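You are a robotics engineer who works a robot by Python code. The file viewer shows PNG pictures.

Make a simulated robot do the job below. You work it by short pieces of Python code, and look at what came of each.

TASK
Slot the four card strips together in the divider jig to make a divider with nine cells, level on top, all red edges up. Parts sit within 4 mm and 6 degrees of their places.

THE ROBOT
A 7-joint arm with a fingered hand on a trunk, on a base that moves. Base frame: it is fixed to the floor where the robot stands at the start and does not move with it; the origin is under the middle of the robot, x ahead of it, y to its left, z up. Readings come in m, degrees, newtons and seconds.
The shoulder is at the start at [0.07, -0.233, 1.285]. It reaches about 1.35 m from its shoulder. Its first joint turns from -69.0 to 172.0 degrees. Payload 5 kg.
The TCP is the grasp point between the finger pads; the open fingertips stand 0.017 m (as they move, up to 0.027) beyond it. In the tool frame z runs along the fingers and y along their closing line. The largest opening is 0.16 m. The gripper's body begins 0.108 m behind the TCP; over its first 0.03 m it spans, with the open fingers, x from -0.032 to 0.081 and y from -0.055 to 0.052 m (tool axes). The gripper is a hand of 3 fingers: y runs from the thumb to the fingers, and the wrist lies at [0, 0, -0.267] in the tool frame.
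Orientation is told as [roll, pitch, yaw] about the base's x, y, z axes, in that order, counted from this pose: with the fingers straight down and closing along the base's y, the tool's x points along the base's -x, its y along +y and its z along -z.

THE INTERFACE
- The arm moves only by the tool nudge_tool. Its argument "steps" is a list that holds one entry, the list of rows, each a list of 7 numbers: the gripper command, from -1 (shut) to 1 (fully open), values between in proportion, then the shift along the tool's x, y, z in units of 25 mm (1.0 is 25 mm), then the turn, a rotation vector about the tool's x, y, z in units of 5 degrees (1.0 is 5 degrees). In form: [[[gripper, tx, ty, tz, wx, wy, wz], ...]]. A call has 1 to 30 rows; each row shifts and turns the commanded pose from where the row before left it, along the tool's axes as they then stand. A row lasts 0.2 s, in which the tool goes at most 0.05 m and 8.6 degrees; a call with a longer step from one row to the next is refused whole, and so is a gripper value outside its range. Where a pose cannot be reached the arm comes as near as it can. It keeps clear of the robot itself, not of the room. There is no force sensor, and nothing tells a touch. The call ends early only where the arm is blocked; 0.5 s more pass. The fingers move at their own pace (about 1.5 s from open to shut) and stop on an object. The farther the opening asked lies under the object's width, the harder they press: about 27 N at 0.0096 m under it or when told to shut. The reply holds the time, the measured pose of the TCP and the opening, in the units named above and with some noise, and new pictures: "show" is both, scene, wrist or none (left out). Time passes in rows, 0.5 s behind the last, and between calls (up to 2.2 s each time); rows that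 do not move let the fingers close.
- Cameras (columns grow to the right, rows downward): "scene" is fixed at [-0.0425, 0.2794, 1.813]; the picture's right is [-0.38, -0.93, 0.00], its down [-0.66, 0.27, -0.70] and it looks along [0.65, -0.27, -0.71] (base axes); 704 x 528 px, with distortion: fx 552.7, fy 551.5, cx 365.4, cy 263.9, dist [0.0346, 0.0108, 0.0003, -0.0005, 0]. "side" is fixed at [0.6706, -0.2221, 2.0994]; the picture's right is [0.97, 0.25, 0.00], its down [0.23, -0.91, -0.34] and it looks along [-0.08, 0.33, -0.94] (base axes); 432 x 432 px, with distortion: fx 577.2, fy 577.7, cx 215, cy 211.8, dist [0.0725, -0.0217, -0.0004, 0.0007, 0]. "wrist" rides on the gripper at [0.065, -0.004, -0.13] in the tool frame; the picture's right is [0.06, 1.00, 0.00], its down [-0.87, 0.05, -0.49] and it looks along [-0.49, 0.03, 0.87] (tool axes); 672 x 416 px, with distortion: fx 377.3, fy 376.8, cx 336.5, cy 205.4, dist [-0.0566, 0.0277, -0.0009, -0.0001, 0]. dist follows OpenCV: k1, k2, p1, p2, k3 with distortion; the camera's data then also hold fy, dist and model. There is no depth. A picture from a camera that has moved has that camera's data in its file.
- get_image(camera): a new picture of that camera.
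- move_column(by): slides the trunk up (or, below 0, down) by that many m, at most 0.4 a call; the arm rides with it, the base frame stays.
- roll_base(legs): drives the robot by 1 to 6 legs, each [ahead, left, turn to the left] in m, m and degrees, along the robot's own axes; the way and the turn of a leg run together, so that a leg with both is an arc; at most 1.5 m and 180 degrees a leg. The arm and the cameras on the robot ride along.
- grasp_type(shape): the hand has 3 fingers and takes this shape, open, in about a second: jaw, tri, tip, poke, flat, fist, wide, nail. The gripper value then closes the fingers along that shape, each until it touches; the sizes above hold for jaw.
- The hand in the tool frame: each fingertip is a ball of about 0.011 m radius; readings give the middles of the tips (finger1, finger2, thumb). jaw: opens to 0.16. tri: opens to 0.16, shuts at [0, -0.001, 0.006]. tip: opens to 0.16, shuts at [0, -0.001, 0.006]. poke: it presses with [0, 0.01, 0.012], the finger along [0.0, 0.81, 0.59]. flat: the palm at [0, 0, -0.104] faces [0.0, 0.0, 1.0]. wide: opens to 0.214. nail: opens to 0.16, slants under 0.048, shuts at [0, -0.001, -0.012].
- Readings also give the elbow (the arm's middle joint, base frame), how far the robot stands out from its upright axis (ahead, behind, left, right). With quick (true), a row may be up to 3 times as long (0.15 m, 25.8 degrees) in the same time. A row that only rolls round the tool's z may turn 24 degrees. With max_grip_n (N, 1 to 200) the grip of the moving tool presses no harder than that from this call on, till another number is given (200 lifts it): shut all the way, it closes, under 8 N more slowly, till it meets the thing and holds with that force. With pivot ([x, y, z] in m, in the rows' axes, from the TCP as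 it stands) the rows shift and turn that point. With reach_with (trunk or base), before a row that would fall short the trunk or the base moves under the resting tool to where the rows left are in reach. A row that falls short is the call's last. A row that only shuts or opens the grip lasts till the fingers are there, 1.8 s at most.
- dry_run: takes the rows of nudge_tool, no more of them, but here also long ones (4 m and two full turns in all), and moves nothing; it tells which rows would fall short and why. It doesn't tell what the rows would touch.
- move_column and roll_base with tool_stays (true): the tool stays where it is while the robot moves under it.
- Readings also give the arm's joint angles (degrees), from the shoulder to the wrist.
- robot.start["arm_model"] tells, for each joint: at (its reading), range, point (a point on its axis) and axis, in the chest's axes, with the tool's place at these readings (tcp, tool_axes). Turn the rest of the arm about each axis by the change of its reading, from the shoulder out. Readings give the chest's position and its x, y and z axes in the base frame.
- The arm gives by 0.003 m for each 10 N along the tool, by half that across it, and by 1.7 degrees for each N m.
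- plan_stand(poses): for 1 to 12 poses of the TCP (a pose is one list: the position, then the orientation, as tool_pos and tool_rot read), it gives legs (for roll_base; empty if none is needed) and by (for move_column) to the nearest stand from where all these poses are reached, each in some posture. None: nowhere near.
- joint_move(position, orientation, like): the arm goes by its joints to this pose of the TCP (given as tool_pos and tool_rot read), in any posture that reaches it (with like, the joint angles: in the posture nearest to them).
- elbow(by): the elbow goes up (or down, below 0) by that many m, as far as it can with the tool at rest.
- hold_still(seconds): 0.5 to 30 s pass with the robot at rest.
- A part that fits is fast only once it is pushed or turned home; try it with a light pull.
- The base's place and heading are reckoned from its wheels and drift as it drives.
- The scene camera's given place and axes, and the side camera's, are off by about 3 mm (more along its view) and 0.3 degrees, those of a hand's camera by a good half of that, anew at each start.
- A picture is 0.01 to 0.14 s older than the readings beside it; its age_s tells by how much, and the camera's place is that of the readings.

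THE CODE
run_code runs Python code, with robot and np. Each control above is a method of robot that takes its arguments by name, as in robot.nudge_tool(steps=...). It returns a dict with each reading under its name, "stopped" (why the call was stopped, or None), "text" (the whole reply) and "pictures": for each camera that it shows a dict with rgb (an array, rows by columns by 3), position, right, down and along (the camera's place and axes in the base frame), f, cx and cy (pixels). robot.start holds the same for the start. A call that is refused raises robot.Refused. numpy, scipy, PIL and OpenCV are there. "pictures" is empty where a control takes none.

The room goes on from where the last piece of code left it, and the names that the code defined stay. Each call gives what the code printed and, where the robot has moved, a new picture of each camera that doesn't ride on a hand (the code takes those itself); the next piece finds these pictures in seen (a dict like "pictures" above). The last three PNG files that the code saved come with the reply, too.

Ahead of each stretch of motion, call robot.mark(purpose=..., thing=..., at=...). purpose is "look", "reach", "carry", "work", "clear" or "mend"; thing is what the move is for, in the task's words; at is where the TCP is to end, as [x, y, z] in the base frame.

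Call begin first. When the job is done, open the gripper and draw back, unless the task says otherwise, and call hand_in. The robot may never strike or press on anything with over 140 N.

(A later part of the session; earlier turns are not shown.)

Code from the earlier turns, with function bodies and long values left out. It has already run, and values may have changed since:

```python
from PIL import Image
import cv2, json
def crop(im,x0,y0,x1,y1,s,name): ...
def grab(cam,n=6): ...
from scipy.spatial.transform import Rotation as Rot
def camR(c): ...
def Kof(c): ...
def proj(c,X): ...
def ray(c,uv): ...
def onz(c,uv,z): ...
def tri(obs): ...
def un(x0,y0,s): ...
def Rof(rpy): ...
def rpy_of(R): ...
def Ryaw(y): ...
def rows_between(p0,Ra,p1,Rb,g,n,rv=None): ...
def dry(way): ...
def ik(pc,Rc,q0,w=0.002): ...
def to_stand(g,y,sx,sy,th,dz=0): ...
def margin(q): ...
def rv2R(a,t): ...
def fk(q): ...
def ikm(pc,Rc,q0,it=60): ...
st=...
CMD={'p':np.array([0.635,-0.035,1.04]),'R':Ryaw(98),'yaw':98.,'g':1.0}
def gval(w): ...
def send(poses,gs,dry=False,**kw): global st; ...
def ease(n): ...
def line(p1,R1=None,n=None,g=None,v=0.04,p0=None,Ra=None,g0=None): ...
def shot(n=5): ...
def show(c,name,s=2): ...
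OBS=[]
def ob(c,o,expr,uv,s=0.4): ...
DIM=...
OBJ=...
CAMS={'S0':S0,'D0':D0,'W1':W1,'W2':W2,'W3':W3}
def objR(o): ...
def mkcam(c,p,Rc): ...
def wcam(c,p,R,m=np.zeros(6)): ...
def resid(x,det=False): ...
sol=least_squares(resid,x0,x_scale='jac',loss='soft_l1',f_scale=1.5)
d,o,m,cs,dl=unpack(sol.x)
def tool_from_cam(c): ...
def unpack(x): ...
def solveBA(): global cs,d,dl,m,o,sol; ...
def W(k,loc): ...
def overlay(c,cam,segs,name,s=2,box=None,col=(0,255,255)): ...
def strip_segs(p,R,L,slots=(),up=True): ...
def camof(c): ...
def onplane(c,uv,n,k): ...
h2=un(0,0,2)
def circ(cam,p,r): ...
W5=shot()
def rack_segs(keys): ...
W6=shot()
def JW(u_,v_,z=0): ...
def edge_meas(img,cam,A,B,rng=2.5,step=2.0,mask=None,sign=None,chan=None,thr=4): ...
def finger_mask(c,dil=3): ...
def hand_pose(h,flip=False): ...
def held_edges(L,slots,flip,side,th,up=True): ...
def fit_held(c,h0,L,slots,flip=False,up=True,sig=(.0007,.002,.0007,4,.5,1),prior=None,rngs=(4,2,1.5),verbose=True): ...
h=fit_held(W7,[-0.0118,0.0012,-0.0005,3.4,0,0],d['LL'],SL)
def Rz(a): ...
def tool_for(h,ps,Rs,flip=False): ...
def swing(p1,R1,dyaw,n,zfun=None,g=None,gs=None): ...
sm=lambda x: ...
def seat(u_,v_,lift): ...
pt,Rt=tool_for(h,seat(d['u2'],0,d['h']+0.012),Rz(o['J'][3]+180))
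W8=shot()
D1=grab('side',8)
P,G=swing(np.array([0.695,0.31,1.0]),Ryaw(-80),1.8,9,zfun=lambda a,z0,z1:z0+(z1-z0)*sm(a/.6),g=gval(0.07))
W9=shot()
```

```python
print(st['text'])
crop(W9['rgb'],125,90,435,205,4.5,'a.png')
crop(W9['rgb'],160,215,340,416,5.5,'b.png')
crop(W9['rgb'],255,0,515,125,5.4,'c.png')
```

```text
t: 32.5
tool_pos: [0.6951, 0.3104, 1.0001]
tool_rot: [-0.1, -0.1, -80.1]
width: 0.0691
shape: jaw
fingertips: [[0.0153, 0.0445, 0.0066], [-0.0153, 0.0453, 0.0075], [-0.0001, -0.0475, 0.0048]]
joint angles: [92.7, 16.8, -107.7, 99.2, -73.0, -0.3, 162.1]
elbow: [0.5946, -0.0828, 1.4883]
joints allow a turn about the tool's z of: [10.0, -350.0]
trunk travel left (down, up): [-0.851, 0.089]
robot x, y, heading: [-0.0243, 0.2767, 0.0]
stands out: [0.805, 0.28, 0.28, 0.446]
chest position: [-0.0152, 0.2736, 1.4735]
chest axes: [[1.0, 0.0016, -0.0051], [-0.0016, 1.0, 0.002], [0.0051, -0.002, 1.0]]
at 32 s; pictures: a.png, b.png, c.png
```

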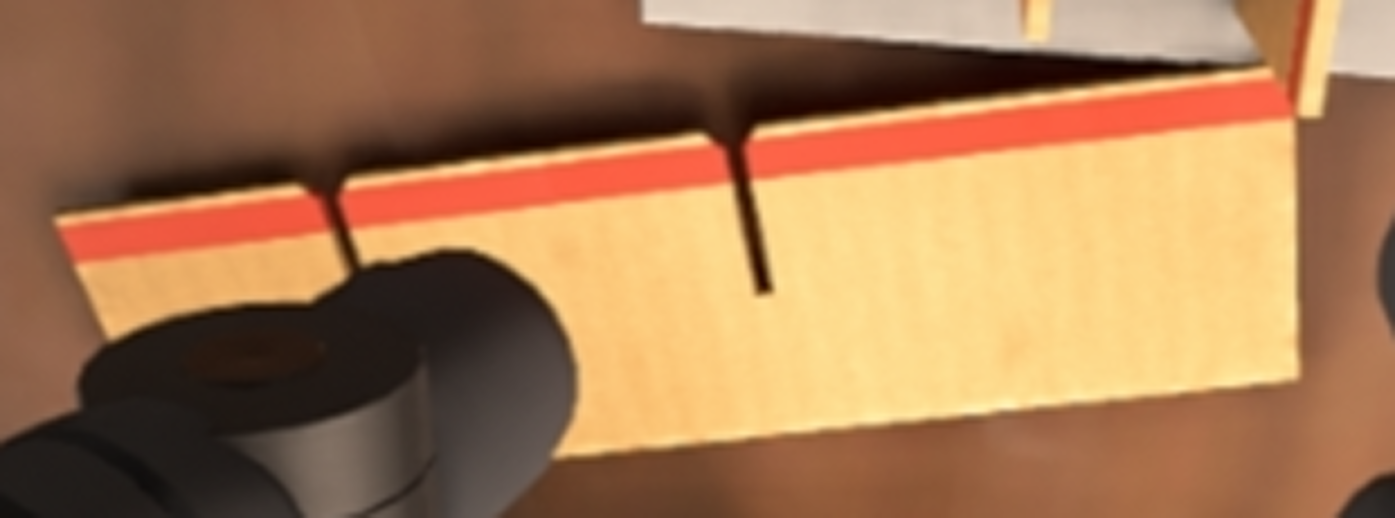

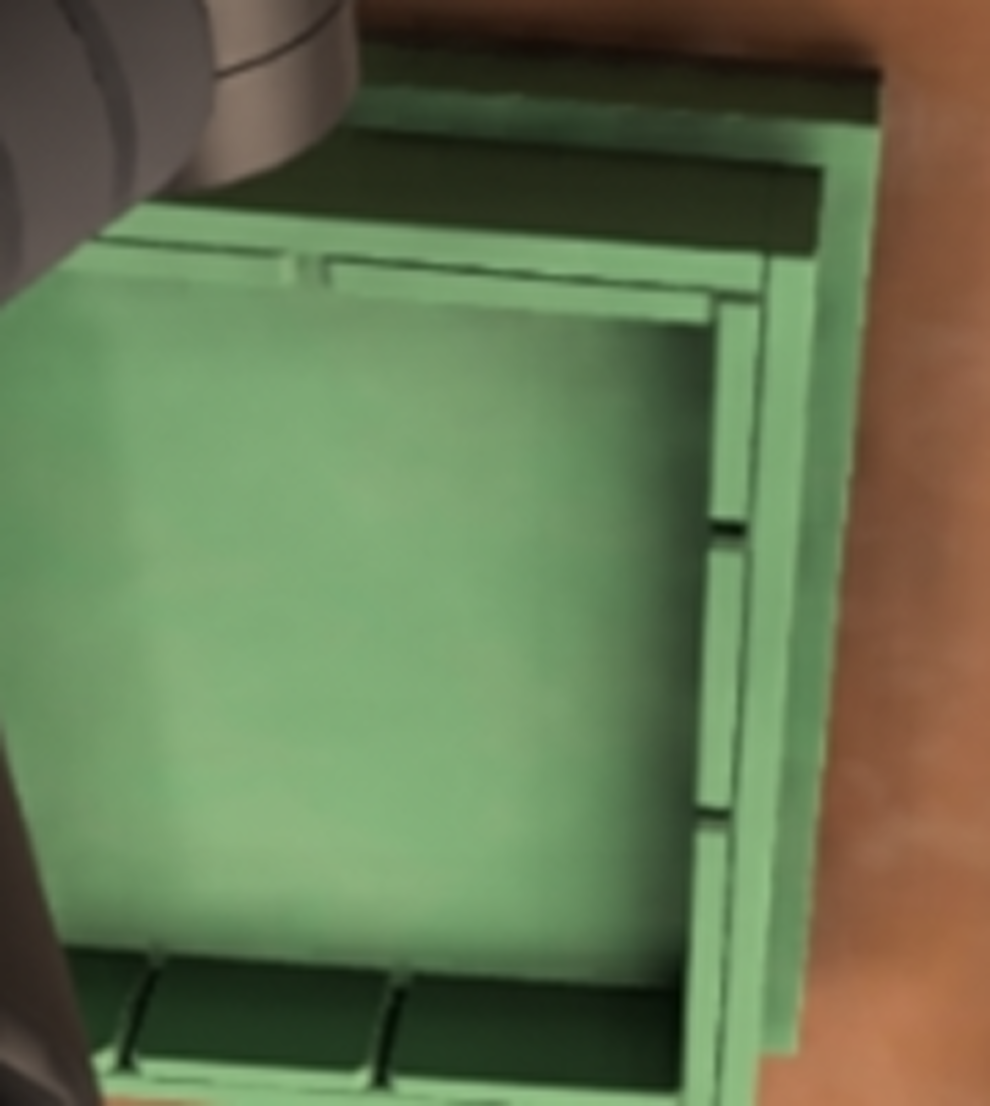

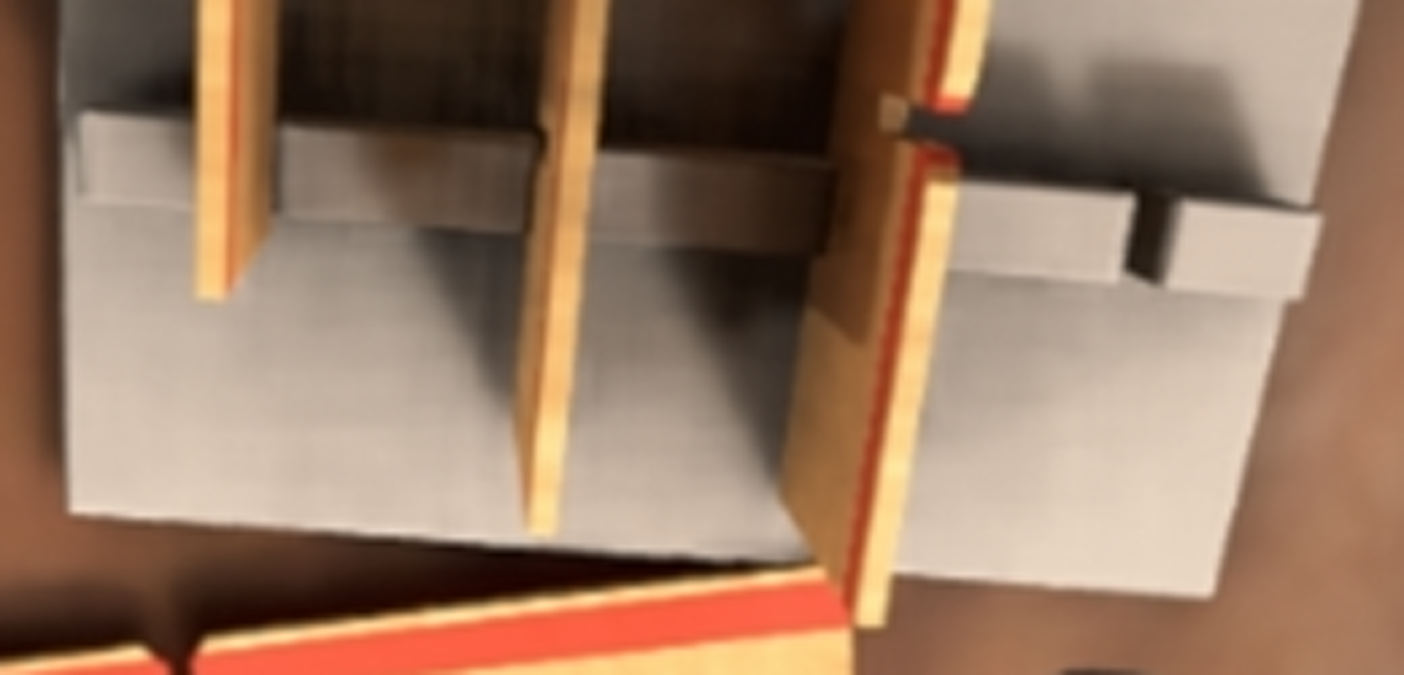

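```python
w8b=un(130,0,6); w8c=un(210,250,6); w9a=un(125,90,4.5); w9b=un(160,215,5.5); w9c=un(255,0,5.4)
CAMS['W8']=W8; CAMS['W9']=W9; DIM['gw']=0.0035; DIM['jt']=0.02; DIM['sw']=0.0046
OBJ['L1b']=[0.714,0.4278,0.9085,10,-3.5,0]; OBJ['F']=[0.656,0.277,0.846,-70,0,0]
for e,uv in [('(-ai,v2+gw,0)',w8b(229,138)),('(-ai,v2-gw,0)',w8b(240,218)),('(-ai,v1+gw,0)',w8b(340,978)),('(-ai,v1-gw,0)',w8b(350,1038)),('(-ai,v2,-h)',w8b(323,150)),('(-ai,v1,-h)',w8b(403,925)),
  ('(u2,-bi,0)',w8c(691,233)),('(u1,-bi,0)',w8c(238,228)),('(u2,-bi,-h)',w8c(686,108)),('(am,-bo,0)',w8c(1262,331))]: ob('W8','J',e,uv,0.5)
ob('W8','J','(ai,v2,0)',h2(914,89),0.8)
for e,uv in [('(ao,bo,0)',w9b(815,258)),('(am,bo,0)',w9b(767,255)),('(ab,bb,-hb)',w9b(878,126)),('(ab,bb,-hb-jt)',w9b(882,72)),('(ao,bo,-hb)',w9b(823,168)),('(ab,-bb,-hb)',w9b(797,1054)),
  ('(ai,v2+gw,0)',w9b(711,519)),('(ai,v2-gw,0)',w9b(709,548)),('(ai,v1+gw,0)',w9b(698,805)),('(ai,v1-gw,0)',w9b(696,828)),('(u2,bi,0)',w9b(303,286)),('(u2,-bi,0)',w9b(379,1074)),('(u1,-bi,0)',w9b(122,1059)),('(u2,-bi,-h)',w9b(399,972)),('(u1,-bi,-h)',w9b(157,953))]: ob('W9','J',e,uv,0.5)
for oo,e,uv in [('K','(-ka,-kb,0)',w9c(69,512)),('K','(ka,-kb,0)',w9c(1215,596)),('S1','(0,-LS/2,0)',w9c(211,299)),('S2','(0,-LS/2,0)',w9c(542,533)),('L1b','(0,-LL/2,0)',w9c(871,626)),('L1b','(0,sB-sw,0)',w9c(942,182))]: ob('W9',oo,e,uv,0.5)
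ob('W9','L1b','(-0.0015,-LL/2,-H)',w9c(779,492),0.7)
CAMS['W6']=W6; w6=un(200,0,3)
for oo,e,uv in [('L1b','(0,sB-sw,0)',w6(850,140)),('L1b','(0,sB+sw,0)',w6(826,232)),('L1b','(0,LL/2,0)',w6(612,1141)),('K','(ka,kb,0)',w6(285,911)),('L2','(0,LL/2,0)',w6(374,1143)),('L2','(0,sB-sw,0)',w6(449,134))]: ob('W6',oo,e,uv,0.7)
# fallen strip: own frame x = across toward the red edge is -x ... use (across from red edge, along, 0) on its upper face
for e,uv in [('(0,-LL/2,0)',w9a(55,218)),('(H,LL/2,0)',w9a(1299,378)),('(0,sA,0)',w9a(730,131)),('(0,sB,0)',w9a(323,185)),('(H/2,sA,0)',w9a(765,293))]: ob('W9','F',e,uv,0.5)
d1=un(220,80,6)
for e,uv in [('(0,LL/2,0)',d1(512,668)),('(H,LL/2,0)',d1(536,815)),('(0,sA,0)',d1(273,692))]: ob('D0','F',e,uv,0.5)
# drop the far mouth points that were read at the red band, not at the top
OBS[:]=[b for b in OBS if not(b[0] in('W2','W3','W4') and '+sw' in b[5])]
OBS[:]=[(a,b,c_,d_,(1.2 if (a=='W1' and ',v' in f) else e_),f) for a,b,c_,d_,e_,f in OBS]
_res=resid
def resid(x,det=False):
    if det: return _res(x,True)
    r=_res(x); n=len(OBJ); k=list(OBJ).index('F'); r[-2*n+2*k]*=0.1; r[-2*n+2*k+1]*=0.005; return r
solveBA()
for a in resid(sol.x,True):
    if np.abs(a[3]).max()>0.8: print(a)
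print([W('F',l) for l in[(0,-.108,0),(0,.108,0),(.058,.108,0),(.058,-.108,0)]], 'table',o['J'][2]-d['hb']-d['jt'])
```

```text
135.385561825889 452
{'ao': 86.4, 'bo': 116.5, 'am': 79.1, 'bm': 108.7, 'ai': 72.3, 'bi': 102.5, 'ab': 94.7, 'bb': 124.4, 'h': 22.0, 'u1': -41.3, 'u2': 10.5, 'v1': -14.7, 'v2': 57.6, 'LL': 216.2, 'LS': 156.7, 'H': 58.3, 'sA': 13.9, 'sB': -58.3, 'sw': 4.6, 'ka': 79.7, 'kb': 114.8, 'hb': 23.8, 'gw': 3.1, 'jt': 16.1}
J [0.631  0.0526 0.8847 8.1691 0.001  0.0078]
K [ 0.7013  0.4237  0.8492  9.691  -0.0004  0.0054]
L2 [0.7566 0.4379 0.9092 9.6461 3.0952 0.0137]
L1 [ 0.7185  0.4289  0.9092 10.0872 -0.0531  0.0188]
S2 [ 0.6866  0.4004  0.9089  9.5598 -0.1973  0.0033]
S1 [ 0.6472  0.4157  0.909   9.7839 -0.087   0.0062]
L1b [ 0.7164  0.4286  0.9115 10.5754 -0.3589 -0.0194]
F [  0.6472   0.277    0.85   -68.8602   3.8544   1.2308]
mount [-0.5466 -1.5379  0.4298] [ 0.068   0.0523 -0.0345]
S0 [-5.3  3.7  1.5] [-0.11 -0.07  0.31]
D0 [0.5 1.8 1.5] [-0.19 -0.    0.09]
W1 [0.2 0.7 1.1] [ 0.04 -0.13 -0.06]
W2 [-1.  -0.5  0.2] [-0.19 -0.1  -0.08]
W3 [ 0.3 -1.7 -0. ] [-0.08  0.04 -0.09]
W4 [-0.1  0.5 -0.1] [-0.12  0.03  0.07]
W8 [0.3 0.8 0.8] [ 0.34  0.13 -0.15]
W9 [-0.5 -1.1 -1.3] [-0.24 -0.21  0.36]
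W6 [ 0.9  0.6 -0.9] [0.58 0.05 0.15]
('S0', 'L1', '(0,-LL/2,0)', array([ 0.05, -1.02]))
('D0', 'F', '(0,sA,0)', array([-0.71,  0.94]))
('W1', 'J', '(ao,-bo,0)', array([-0.82, -0.12]))
('W2', 'J', '(ao,bo,0)', array([ 0.82, -0.31]))
('W2', 'J', '(u2,bi,-h)', array([-1.29, -0.28]))
('W2', 'J', '(-ai,v2,-h)', array([-0.63, -1.25]))
('W2', 'L2', '(0,sB-sw,0)', array([ 0.51, -1.29]))
('W2', 'L1', '(0,sB-sw,0)', array([ 0.23, -1.24]))
('W3', 'L1', '(0,sB-sw,0)', array([-0.34, -1.09]))
('W8', 'J', '(-ai,v2,-h)', array([-0.76,  1.11]))
('W8', 'J', '(u2,-bi,-h)', array([0.34, 0.87]))
('W8', 'J', '(am,-bo,0)', array([-1.61, -0.89]))
('W8', 'J', '(ai,v2,0)', array([5.95, 2.68]))
('W9', 'J', '(ab,bb,-hb)', array([0.85, 0.4 ]))
('W9', 'J', '(ab,bb,-hb-jt)', array([0.81, 0.04]))
('W9', 'J', '(u2,bi,0)', array([1.41, 0.52]))
('W9', 'J', '(u1,-bi,0)', array([-0.18, -0.89]))
('W9', 'L1b', '(0,-LL/2,0)', array([-0.97,  0.37]))
('W9', 'L1b', '(0,sB-sw,0)', array([-1.01, -0.04]))
('W9', 'L1b', '(-0.0015,-LL/2,-H)', array([-0.09,  1.84]))
('W6', 'L1b', '(0,sB-sw,0)', array([-2.22,  0.39]))
('W6', 'L1b', '(0,LL/2,0)', array([0.31, 4.85]))
('W6', 'L2', '(0,LL/2,0)', array([ 0.82, -0.01]))
('W6', 'L2', '(0,sB-sw,0)', array([ 3.56, -0.67]))
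[array([0.5465, 0.2382, 0.8477]), array([0.748 , 0.3158, 0.8523]), array([0.7689, 0.2618, 0.8484]), array([0.5674, 0.1842, 0.8438])] table 0.8448913588300261
at 32 s; pictures: none, as the robot has not moved
```

```python
OBS[:]=[b for b in OBS if b[0]!='W6' and not(b[0]=='W8' and b[5]=='(ai,v2,0)')]
del CAMS['W6']
for k in('L1b',): OBJ[k]=[0.718,0.4285,0.909,10.08,0,0]
_res2=resid
def resid(x,det=False):
    if det: return _res2(x,True)
    d_,o_,*_=unpack(x); return np.r_[_res2(x),(o_['L1b'][2]-o_['L1'][2])/.0001,(o_['L1b'][3]-o_['L1'][3])/.3]
solveBA()
for a in resid(sol.x,True):
    if np.abs(a[3]).max()>1: print(a)
tgt=W('L1b',(0,-0.015,0))
r=send(*line(tgt+[0,0,0.03],Ryaw(-80),n=5,g=gval(0.0105)))
W10=shot(); overlay(W10,camof(W10),rack_segs(('L1b','S2','S1')),'a.png',3,(100,0,500,416))
```

```text
87.55039703546997 434
{'ao': 86.6, 'bo': 116.6, 'am': 79.3, 'bm': 108.8, 'ai': 72.7, 'bi': 102.6, 'ab': 94.9, 'bb': 124.5, 'h': 22.0, 'u1': -41.4, 'u2': 10.4, 'v1': -14.7, 'v2': 57.5, 'LL': 216.7, 'LS': 156.8, 'H': 58.5, 'sA': 13.8, 'sB': -58.6, 'sw': 4.5, 'ka': 79.9, 'kb': 115.0, 'hb': 24.0, 'gw': 3.0, 'jt': 16.2}
J [0.6311 0.0523 0.8842 8.1547 0.001  0.0139]
K [ 0.7015  0.4241  0.8483  9.7161 -0.0006  0.0043]
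L2 [0.7567 0.4381 0.9087 9.6674 2.8902 0.0089]
L1 [ 0.7186  0.4292  0.9086 10.116  -0.1364  0.0106]
S2 [ 0.6868  0.4006  0.9083  9.6204 -0.1423  0.0024]
S1 [ 0.6473  0.4159  0.9084  9.8215 -0.0759  0.0048]
L1b [ 0.7188  0.4294  0.9086 10.1957  0.3108  0.0043]
F [  0.6476   0.2775   0.8497 -68.9849   3.4935   0.8005]
mount [-0.3619 -1.2626  0.4174] [ 0.1248  0.0914 -0.0458]
S0 [-6.2  3.5  1.9] [-0.11 -0.08  0.33]
D0 [0.1 1.5 2.5] [-0.2  -0.03  0.09]
W1 [0.3 0.7 1.1] [ 0.02 -0.1  -0.09]
W2 [-0.6 -0.4  0.4] [-0.24 -0.03 -0.07]
W3 [ 0.5 -1.4 -0.3] [-0.01  0.   -0.09]
W4 [ 0.1  0.9 -0.5] [-0.03 -0.02  0.06]
W8 [-0.2  0.7 -0.2] [0.01 0.08 0.04]
W9 [ 0.1 -0.9 -0.5] [-0.15 -0.12  0.33]
('S0', 'L1', '(0,-LL/2,0)', array([ 0.06, -1.02]))
('W2', 'J', '(u2,bi,-h)', array([-1.3, -0.2]))
('W2', 'J', '(-ai,v2,-h)', array([-0.44, -1.12]))
('W2', 'L2', '(0,sB-sw,0)', array([ 0.71, -1.24]))
('W2', 'L1', '(0,sB-sw,0)', array([ 0.33, -1.23]))
('W3', 'L1', '(0,sB-sw,0)', array([-0.35, -1.03]))
('W8', 'J', '(am,-bo,0)', array([-1.53, -0.4 ]))
('W9', 'J', '(u2,bi,0)', array([1.45, 0.45]))
('W9', 'J', '(u1,-bi,0)', array([-0.17, -1.08]))
('W9', 'K', '(ka,-kb,0)', array([-1.04,  0.27]))
('W9', 'L1b', '(-0.0015,-LL/2,-H)', array([-0.03,  1.41]))
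t 34.0 stopped None pos [0.7226, 0.4151, 0.943] rot [0.0, 0.0, -80.1] w 0.0101 | err mm [1.1 0.4 4.4] deg [-0.  -0.  -0.1]
  q [88.6, 5.4, -108.6, 85.1, -71.3, -0.1, 160.1] tips [[0.0141, 0.0144, 0.0054], [-0.0146, 0.014, 0.0053], [0.0005, -0.0138, 0.0043]]
{"joints allow a turn about the tool's z of": [10.0, -350.0]}
at 34 s; pictures: scene, side, a.png
```

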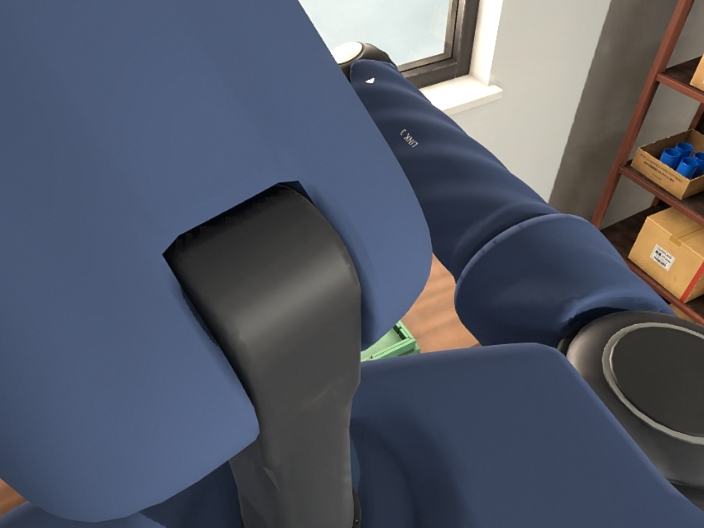

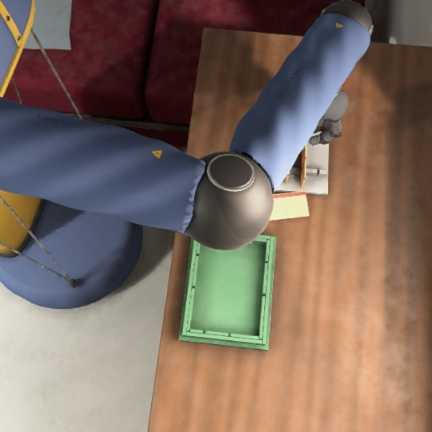

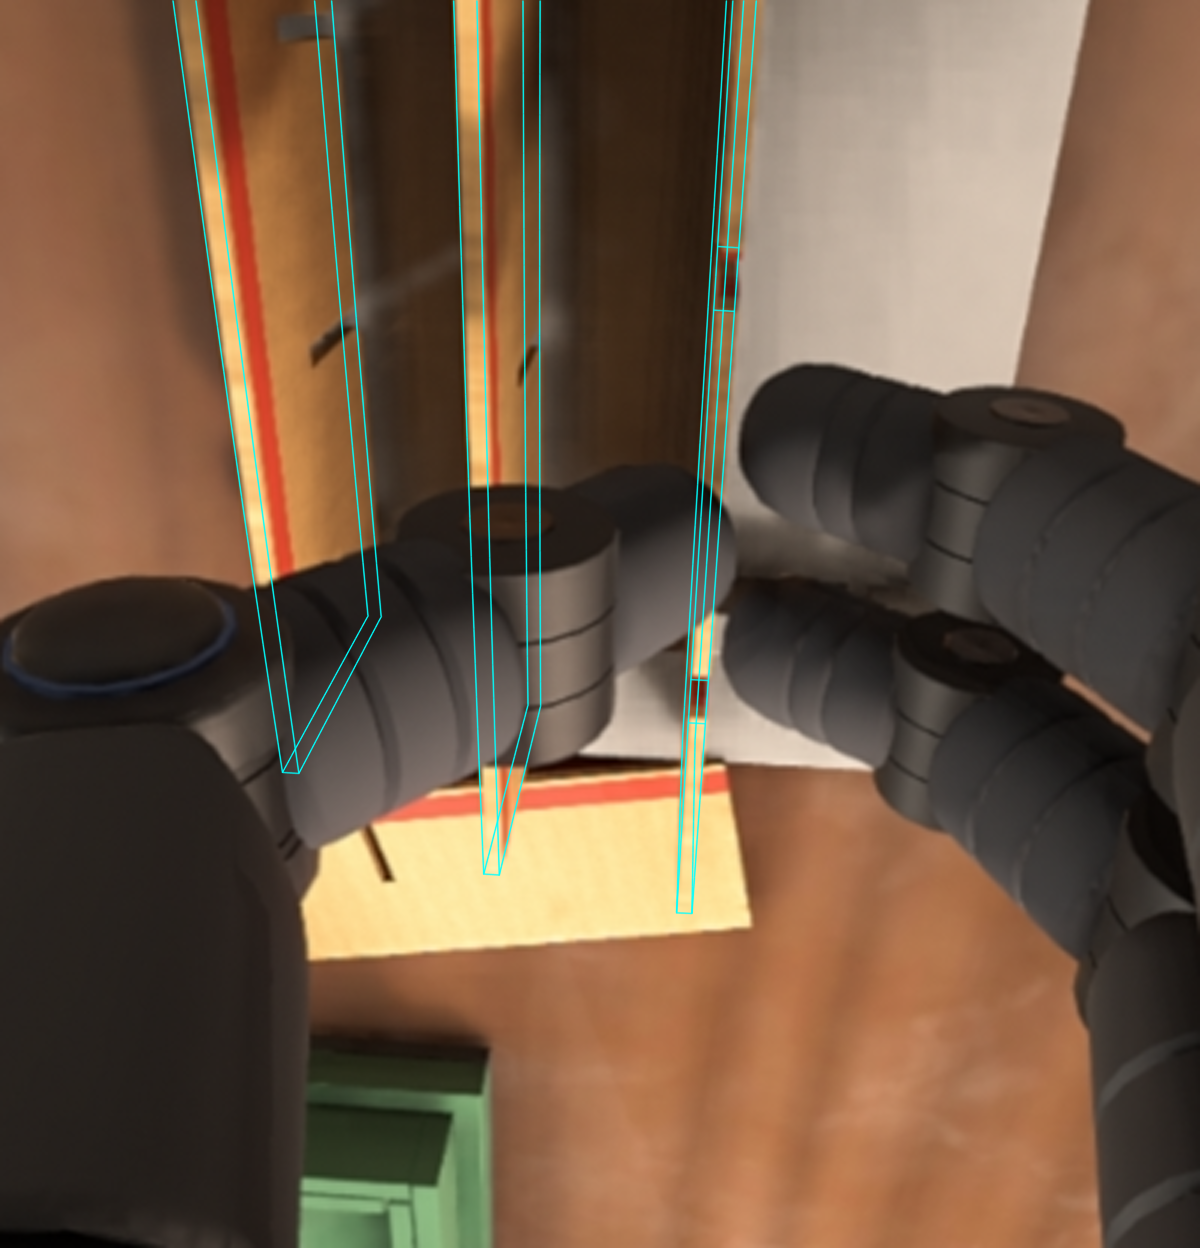

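```python
a=robot.get_image(camera='wrist')['pictures']['wrist']
r=robot.hold_still(seconds=0.5); st=r; print(r['text'])
W10=shot()
TC=wcam(W10,np.zeros(3),np.eye(3),m)
overlay(W10,TC,sum([circ(TC,np.array(p),0.011) for p in st['fingertips']],[]),'a.png',5,(230,100,490,270))
crop(a['rgb'],230,100,490,270,5,'b.png')
crop(W5['rgb'],230,100,490,270,5,'c.png')
```

```text
t: 34.5
tool_pos: [0.7226, 0.4152, 0.9423]
tool_rot: [0.0, 0.0, -80.1]
width: 0.0108
shape: jaw
fingertips: [[0.0148, 0.0149, 0.0055], [-0.0156, 0.0153, 0.0058], [-0.0001, -0.0173, 0.0054]]
joint angles: [88.6, 5.4, -108.6, 85.2, -71.3, -0.1, 160.1]
elbow: [0.6116, 0.0268, 1.4423]
trunk travel left (down, up): [-0.858, 0.082]
robot x, y, heading: [-0.0243, 0.2767, 0.0]
stands out: [0.816, 0.28, 0.28, 0.337]
chest position: [-0.0153, 0.2741, 1.4684]
chest axes: [[1.0, 0.0017, -0.0053], [-0.0017, 1.0, 0.0014], [0.0053, -0.0014, 1.0]]
at 35 s; pictures: scene, side, a.png, b.png, c.png
```

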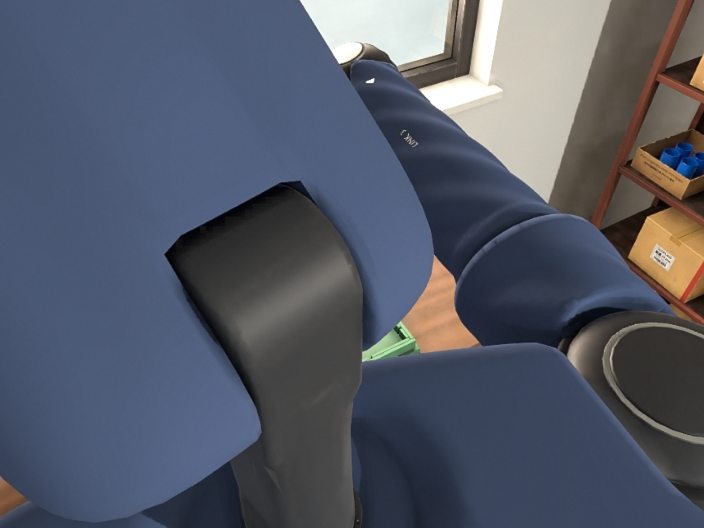

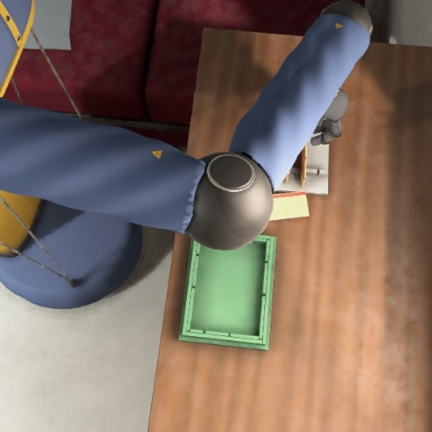

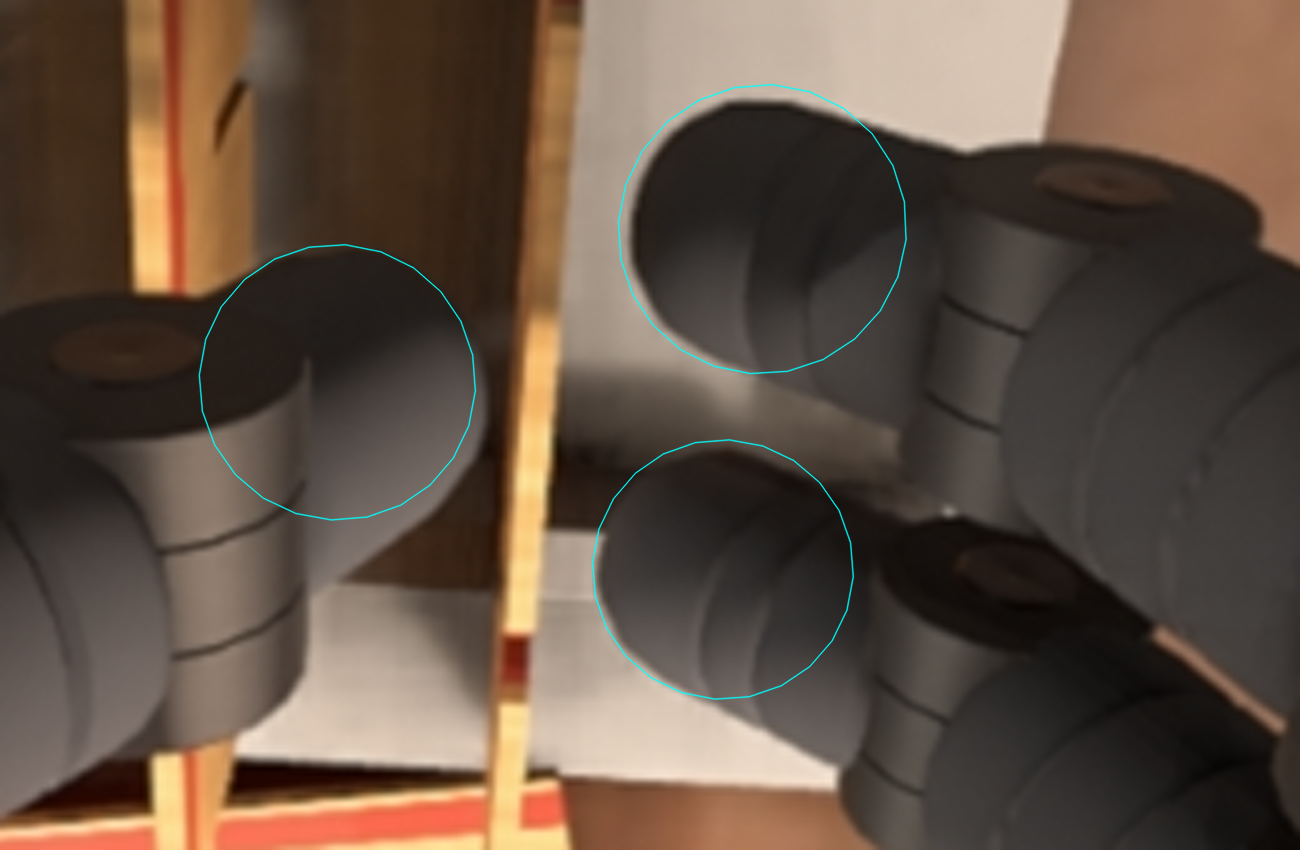

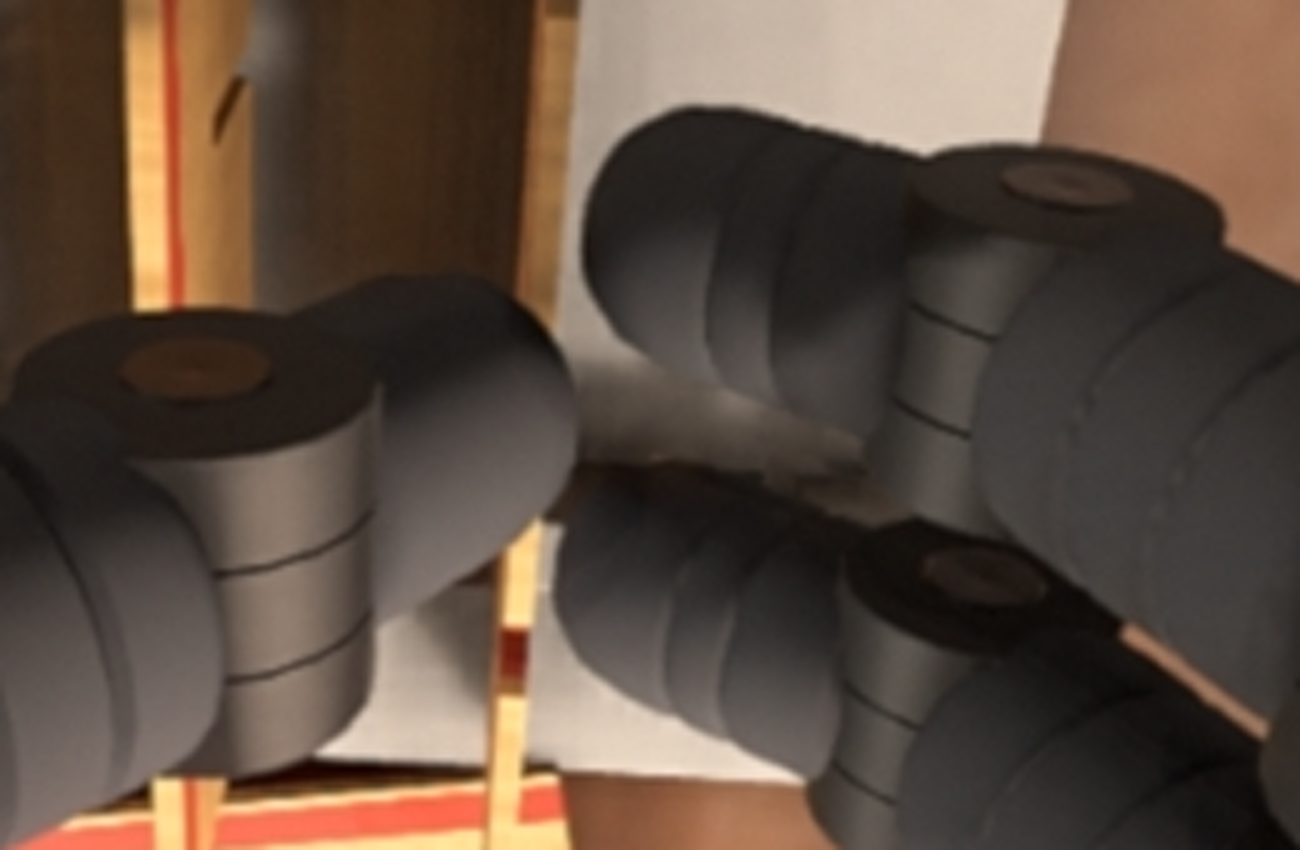

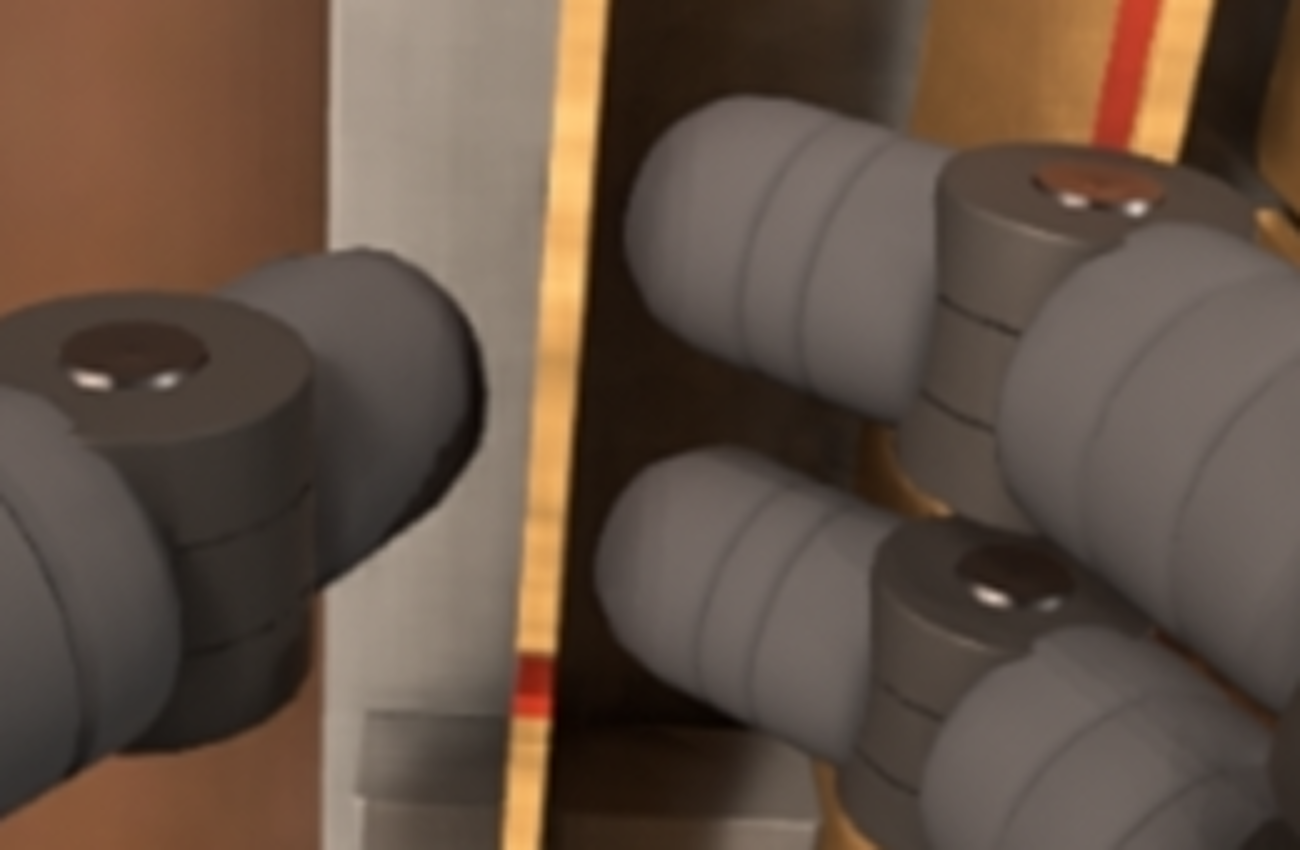

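```python
tgt=W('L1b',(0.0003,-0.015,0)); tgt[2]=0.8995
r=send(*line(tgt,n=4))
W11=shot(); overlay(W11,camof(W11),rack_segs(('L1b','S2')),'a.png',3,(100,0,500,416))
print((tool_from_cam(W11)[0]-o['L1b'][:3])@objR(o['L1b'])*1e3)
```

```text
t 35.7 stopped None pos [0.7232, 0.416, 0.9012] rot [-0.1, 0.0, -80.1] w 0.0108 | err mm [1.4 1.3 1.7] deg [-0.02  0.1  -0.1 ]
  q [85.7, 4.7, -109.7, 82.7, -69.7, -2.0, 158.5] tips [[0.0149, 0.0157, 0.0063], [-0.0156, 0.0153, 0.0058], [-0.0001, -0.0173, 0.0054]]
{"joints allow a turn about the tool's z of": [20.0, -350.0]}
[  1.4016 -14.4099  -8.3449]
at 36 s; pictures: scene, side, a.png
```

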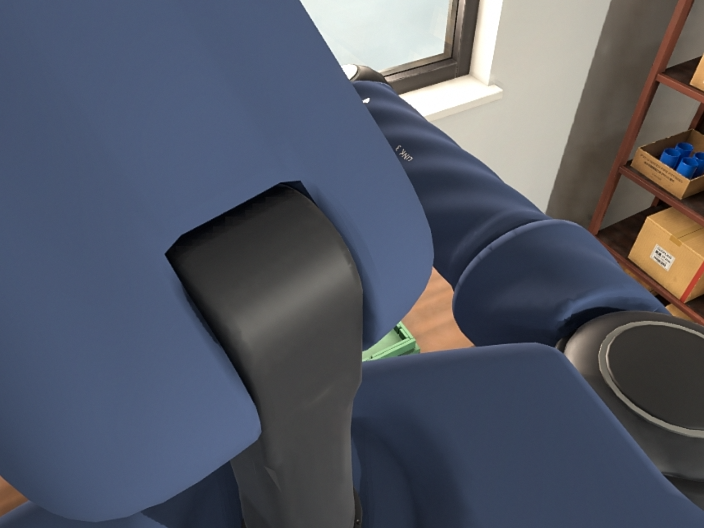

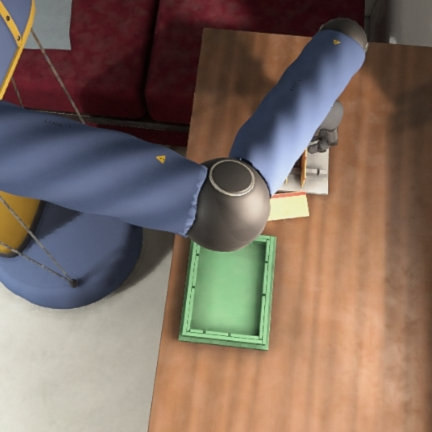

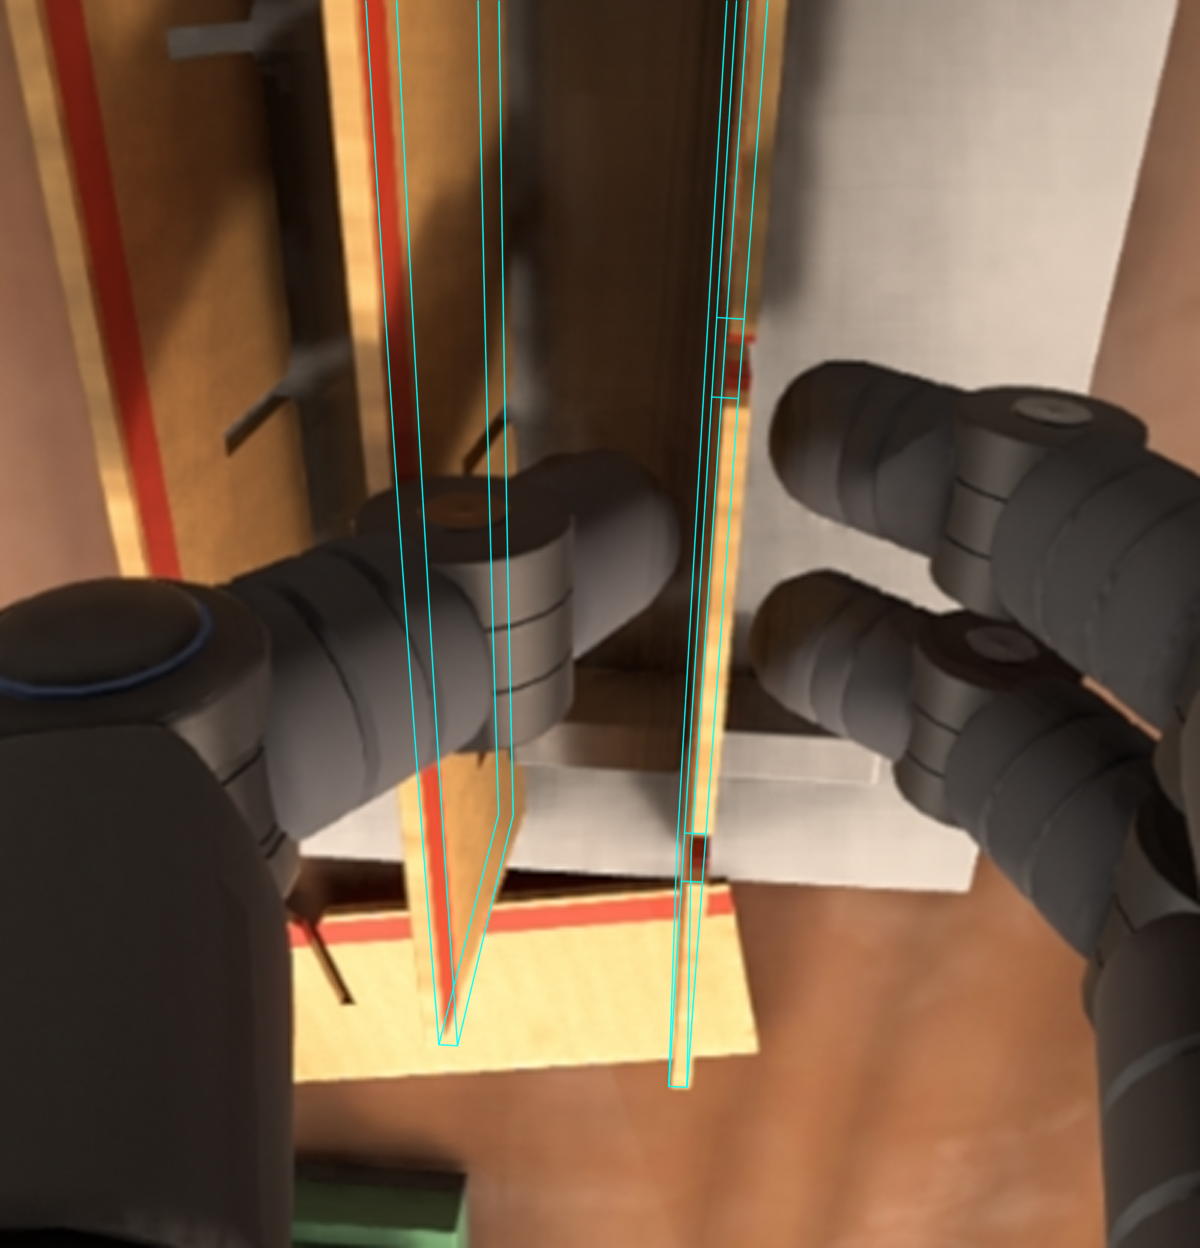

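```python
r=send([(CMD['p'],CMD['R'])]*2,[-1.0]*2,max_grip_n=8)
W12=shot()
p_,R_=tool_from_cam(W12); hp=R_.T@(o['L1b'][:3]-p_); print('from the rack',hp)
robot.mark(purpose="carry",thing="long card strip",at=JW(d['u2'],0.015,0.03).tolist())
p0=CMD['p'].copy()
r=send([(p0+[0,0,z],CMD['R']) for z in(0.005,0.014,0.026)],[-1]*3)
W13=shot()
im=np.hstack([c['rgb'][:400,250:450] for c in(W12,W13)]); Image.fromarray(cv2.resize(im,None,fx=3,fy=3,interpolation=cv2.INTER_CUBIC)).save('a.png')
```

```text
t 36.8 stopped None pos [0.7232, 0.4159, 0.9011] rot [0.0, 0.0, -80.1] w 0.0004 | err mm [1.4 1.2 1.6] deg [-0.  -0.  -0.1]
  q [85.7, 4.7, -109.7, 82.7, -69.7, -2.1, 158.5] tips [[0.0151, 0.0112, 0.0063], [-0.0153, 0.0103, 0.0059], [-0.0001, -0.011, 0.0052]]
{"joints allow a turn about the tool's z of": [20.0, -350.0]}
from the rack [ 0.0145 -0.0014 -0.0084]
t 37.9 stopped None pos [0.7238, 0.4143, 0.9269] rot [0.0, 0.0, -80.1] w 0.0001 | err mm [ 2.  -0.4  1.4] deg [-0.  -0.  -0.1]
  q [87.1, 5.3, -108.3, 84.1, -71.2, -1.3, 159.2] tips [[0.0148, 0.0105, 0.0061], [-0.0153, 0.0103, 0.0059], [-0.0001, -0.011, 0.0052]]
{"joints allow a turn about the tool's z of": [10.0, -350.0]}
at 38 s; pictures: scene, side, a.png
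```

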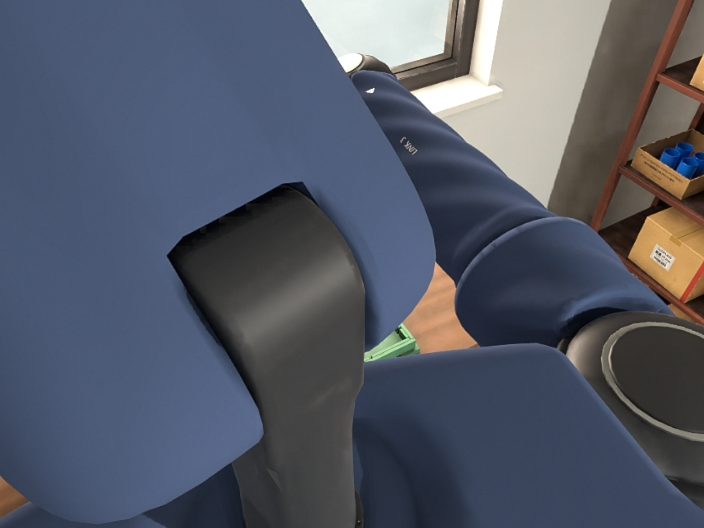

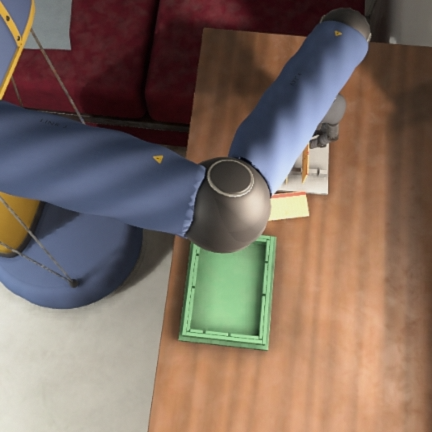

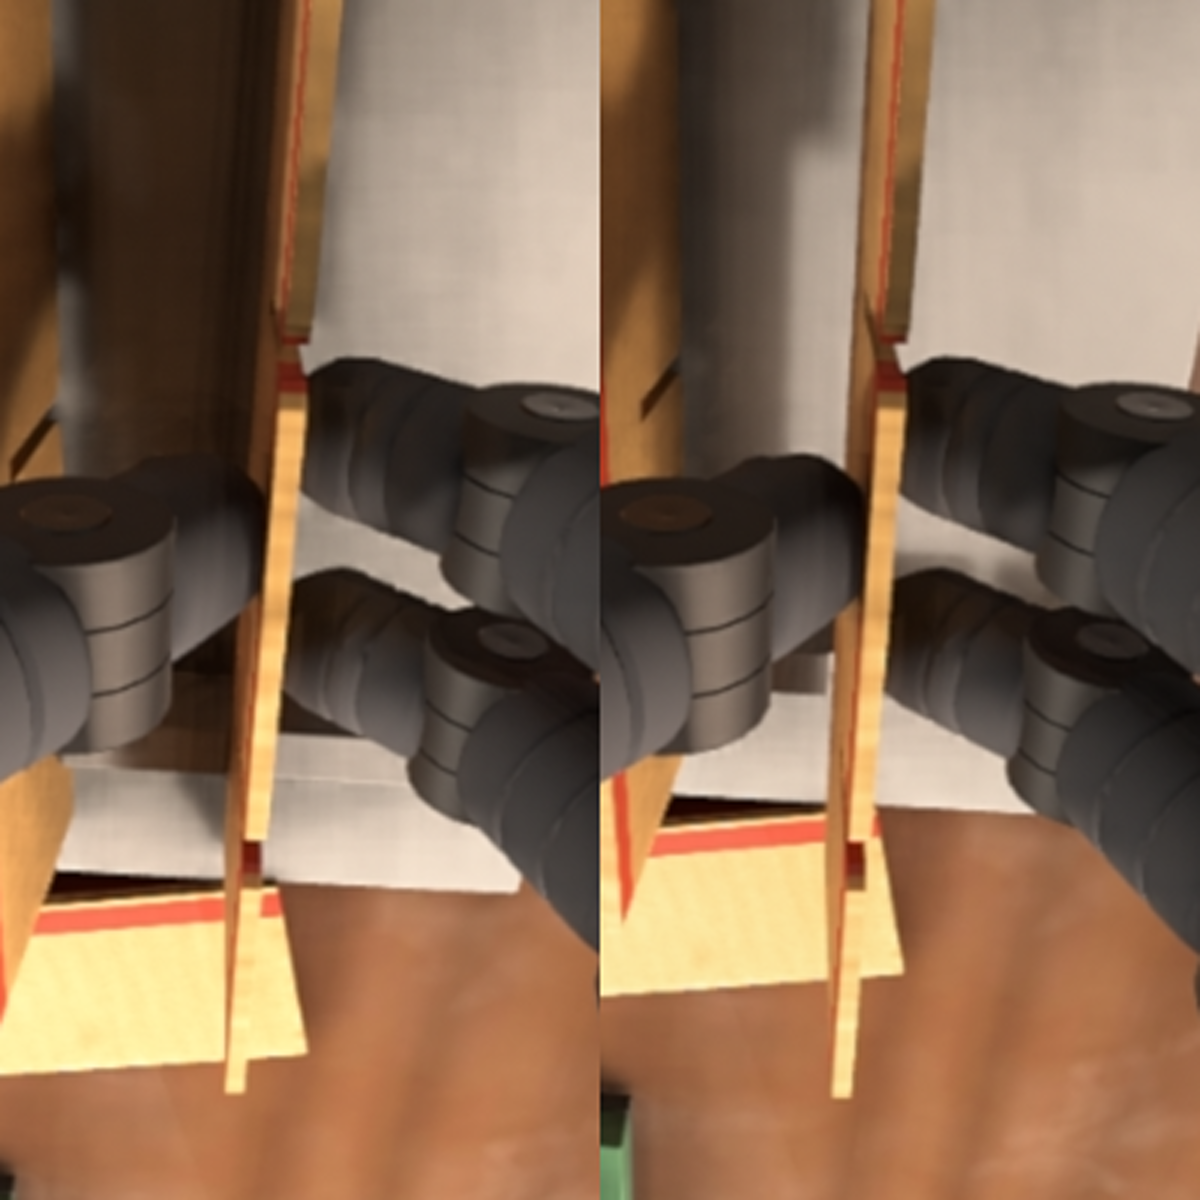

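```python
SL=(0.0140,-0.0583)
h0=[0.0145,0.001,-0.0084,1.5,0,0]
hA=fit_held(W12,h0,d['LL'],SL,flip=True); hB=fit_held(W13,hA,d['LL'],SL,flip=True,prior=h0)
cs_=[W13]
for k in range(3):
    st=robot.hold_still(seconds=1.2); c=shot(3); cs_.append(c); print(st['t'],st['width'],st['fingertips'])
    hB=fit_held(c,hB,d['LL'],SL,flip=True,prior=h0)
    if abs(hB[3]-hA[3])>4 or abs(hB[2]-hA[2])>0.003: break
im=np.hstack([c['rgb'][:400,290:400] for c in cs_]); Image.fromarray(cv2.resize(im,None,fx=3,fy=3,interpolation=cv2.INTER_CUBIC)).save('a.png')
```

```text
held: xyz mm [13.12  0.64 -8.56] roll,pitch,yaw [ 2.01 -0.09  0.28] th 3.06 {'bot': (55, 0.03, 0.3), 'end': (2, 0.01, 0.04), 'endv': (15, 0.0, 0.41), 'mouth1': (2, -0.03, 0.06), 'topred': (81, -0.02, 0.31), 'topsil': (62, -0.04, 0.18)}
held: xyz mm [12.93  0.61 -8.47] roll,pitch,yaw [ 2.8  -0.48 -0.33] th 3.04 {'bot': (76, 0.0, 0.32), 'end': (2, 0.01, 0.0), 'endv': (7, -0.34, 0.31), 'mouth1': (2, -0.02, 0.03), 'topred': (84, -0.01, 0.27), 'topsil': (73, -0.04, 0.27)}
39.1 0.0001 [[0.0148, 0.0105, 0.0061], [-0.0153, 0.0103, 0.0059], [-0.0001, -0.011, 0.0052]]
held: xyz mm [12.78  0.63 -8.28] roll,pitch,yaw [ 2.8  -0.53 -0.33] th 3.07 {'bot': (76, -0.02, 0.36), 'end': (2, 0.02, 0.01), 'endv': (12, -0.46, 0.15), 'mouth1': (2, -0.02, 0.02), 'topred': (86, -0.03, 0.27), 'topsil': (73, -0.07, 0.33)}
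40.3 0.0001 [[0.0148, 0.0105, 0.0061], [-0.0153, 0.0103, 0.0059], [-0.0001, -0.011, 0.0052]]
held: xyz mm [12.88  0.62 -8.38] roll,pitch,yaw [ 2.8  -0.51 -0.33] th 3.05 {'bot': (76, 0.02, 0.33), 'end': (2, 0.02, 0.0), 'endv': (10, -0.34, 0.23), 'mouth1': (2, -0.03, 0.04), 'topred': (85, -0.01, 0.28), 'topsil': (73, -0.04, 0.3)}
41.5 0.0001 [[0.0148, 0.0105, 0.0061], [-0.0153, 0.0103, 0.0059], [-0.0001, -0.011, 0.0052]]
held: xyz mm [12.92  0.62 -8.45] roll,pitch,yaw [ 2.79 -0.49 -0.33] th 3.04 {'bot': (76, -0.0, 0.33), 'end': (2, 0.02, 0.0), 'endv': (7, -0.46, 0.32), 'mouth1': (2, -0.02, 0.03), 'topred': (86, -0.0, 0.28), 'topsil': (74, -0.04, 0.29)}
at 42 s; pictures: scene, side, a.png
```

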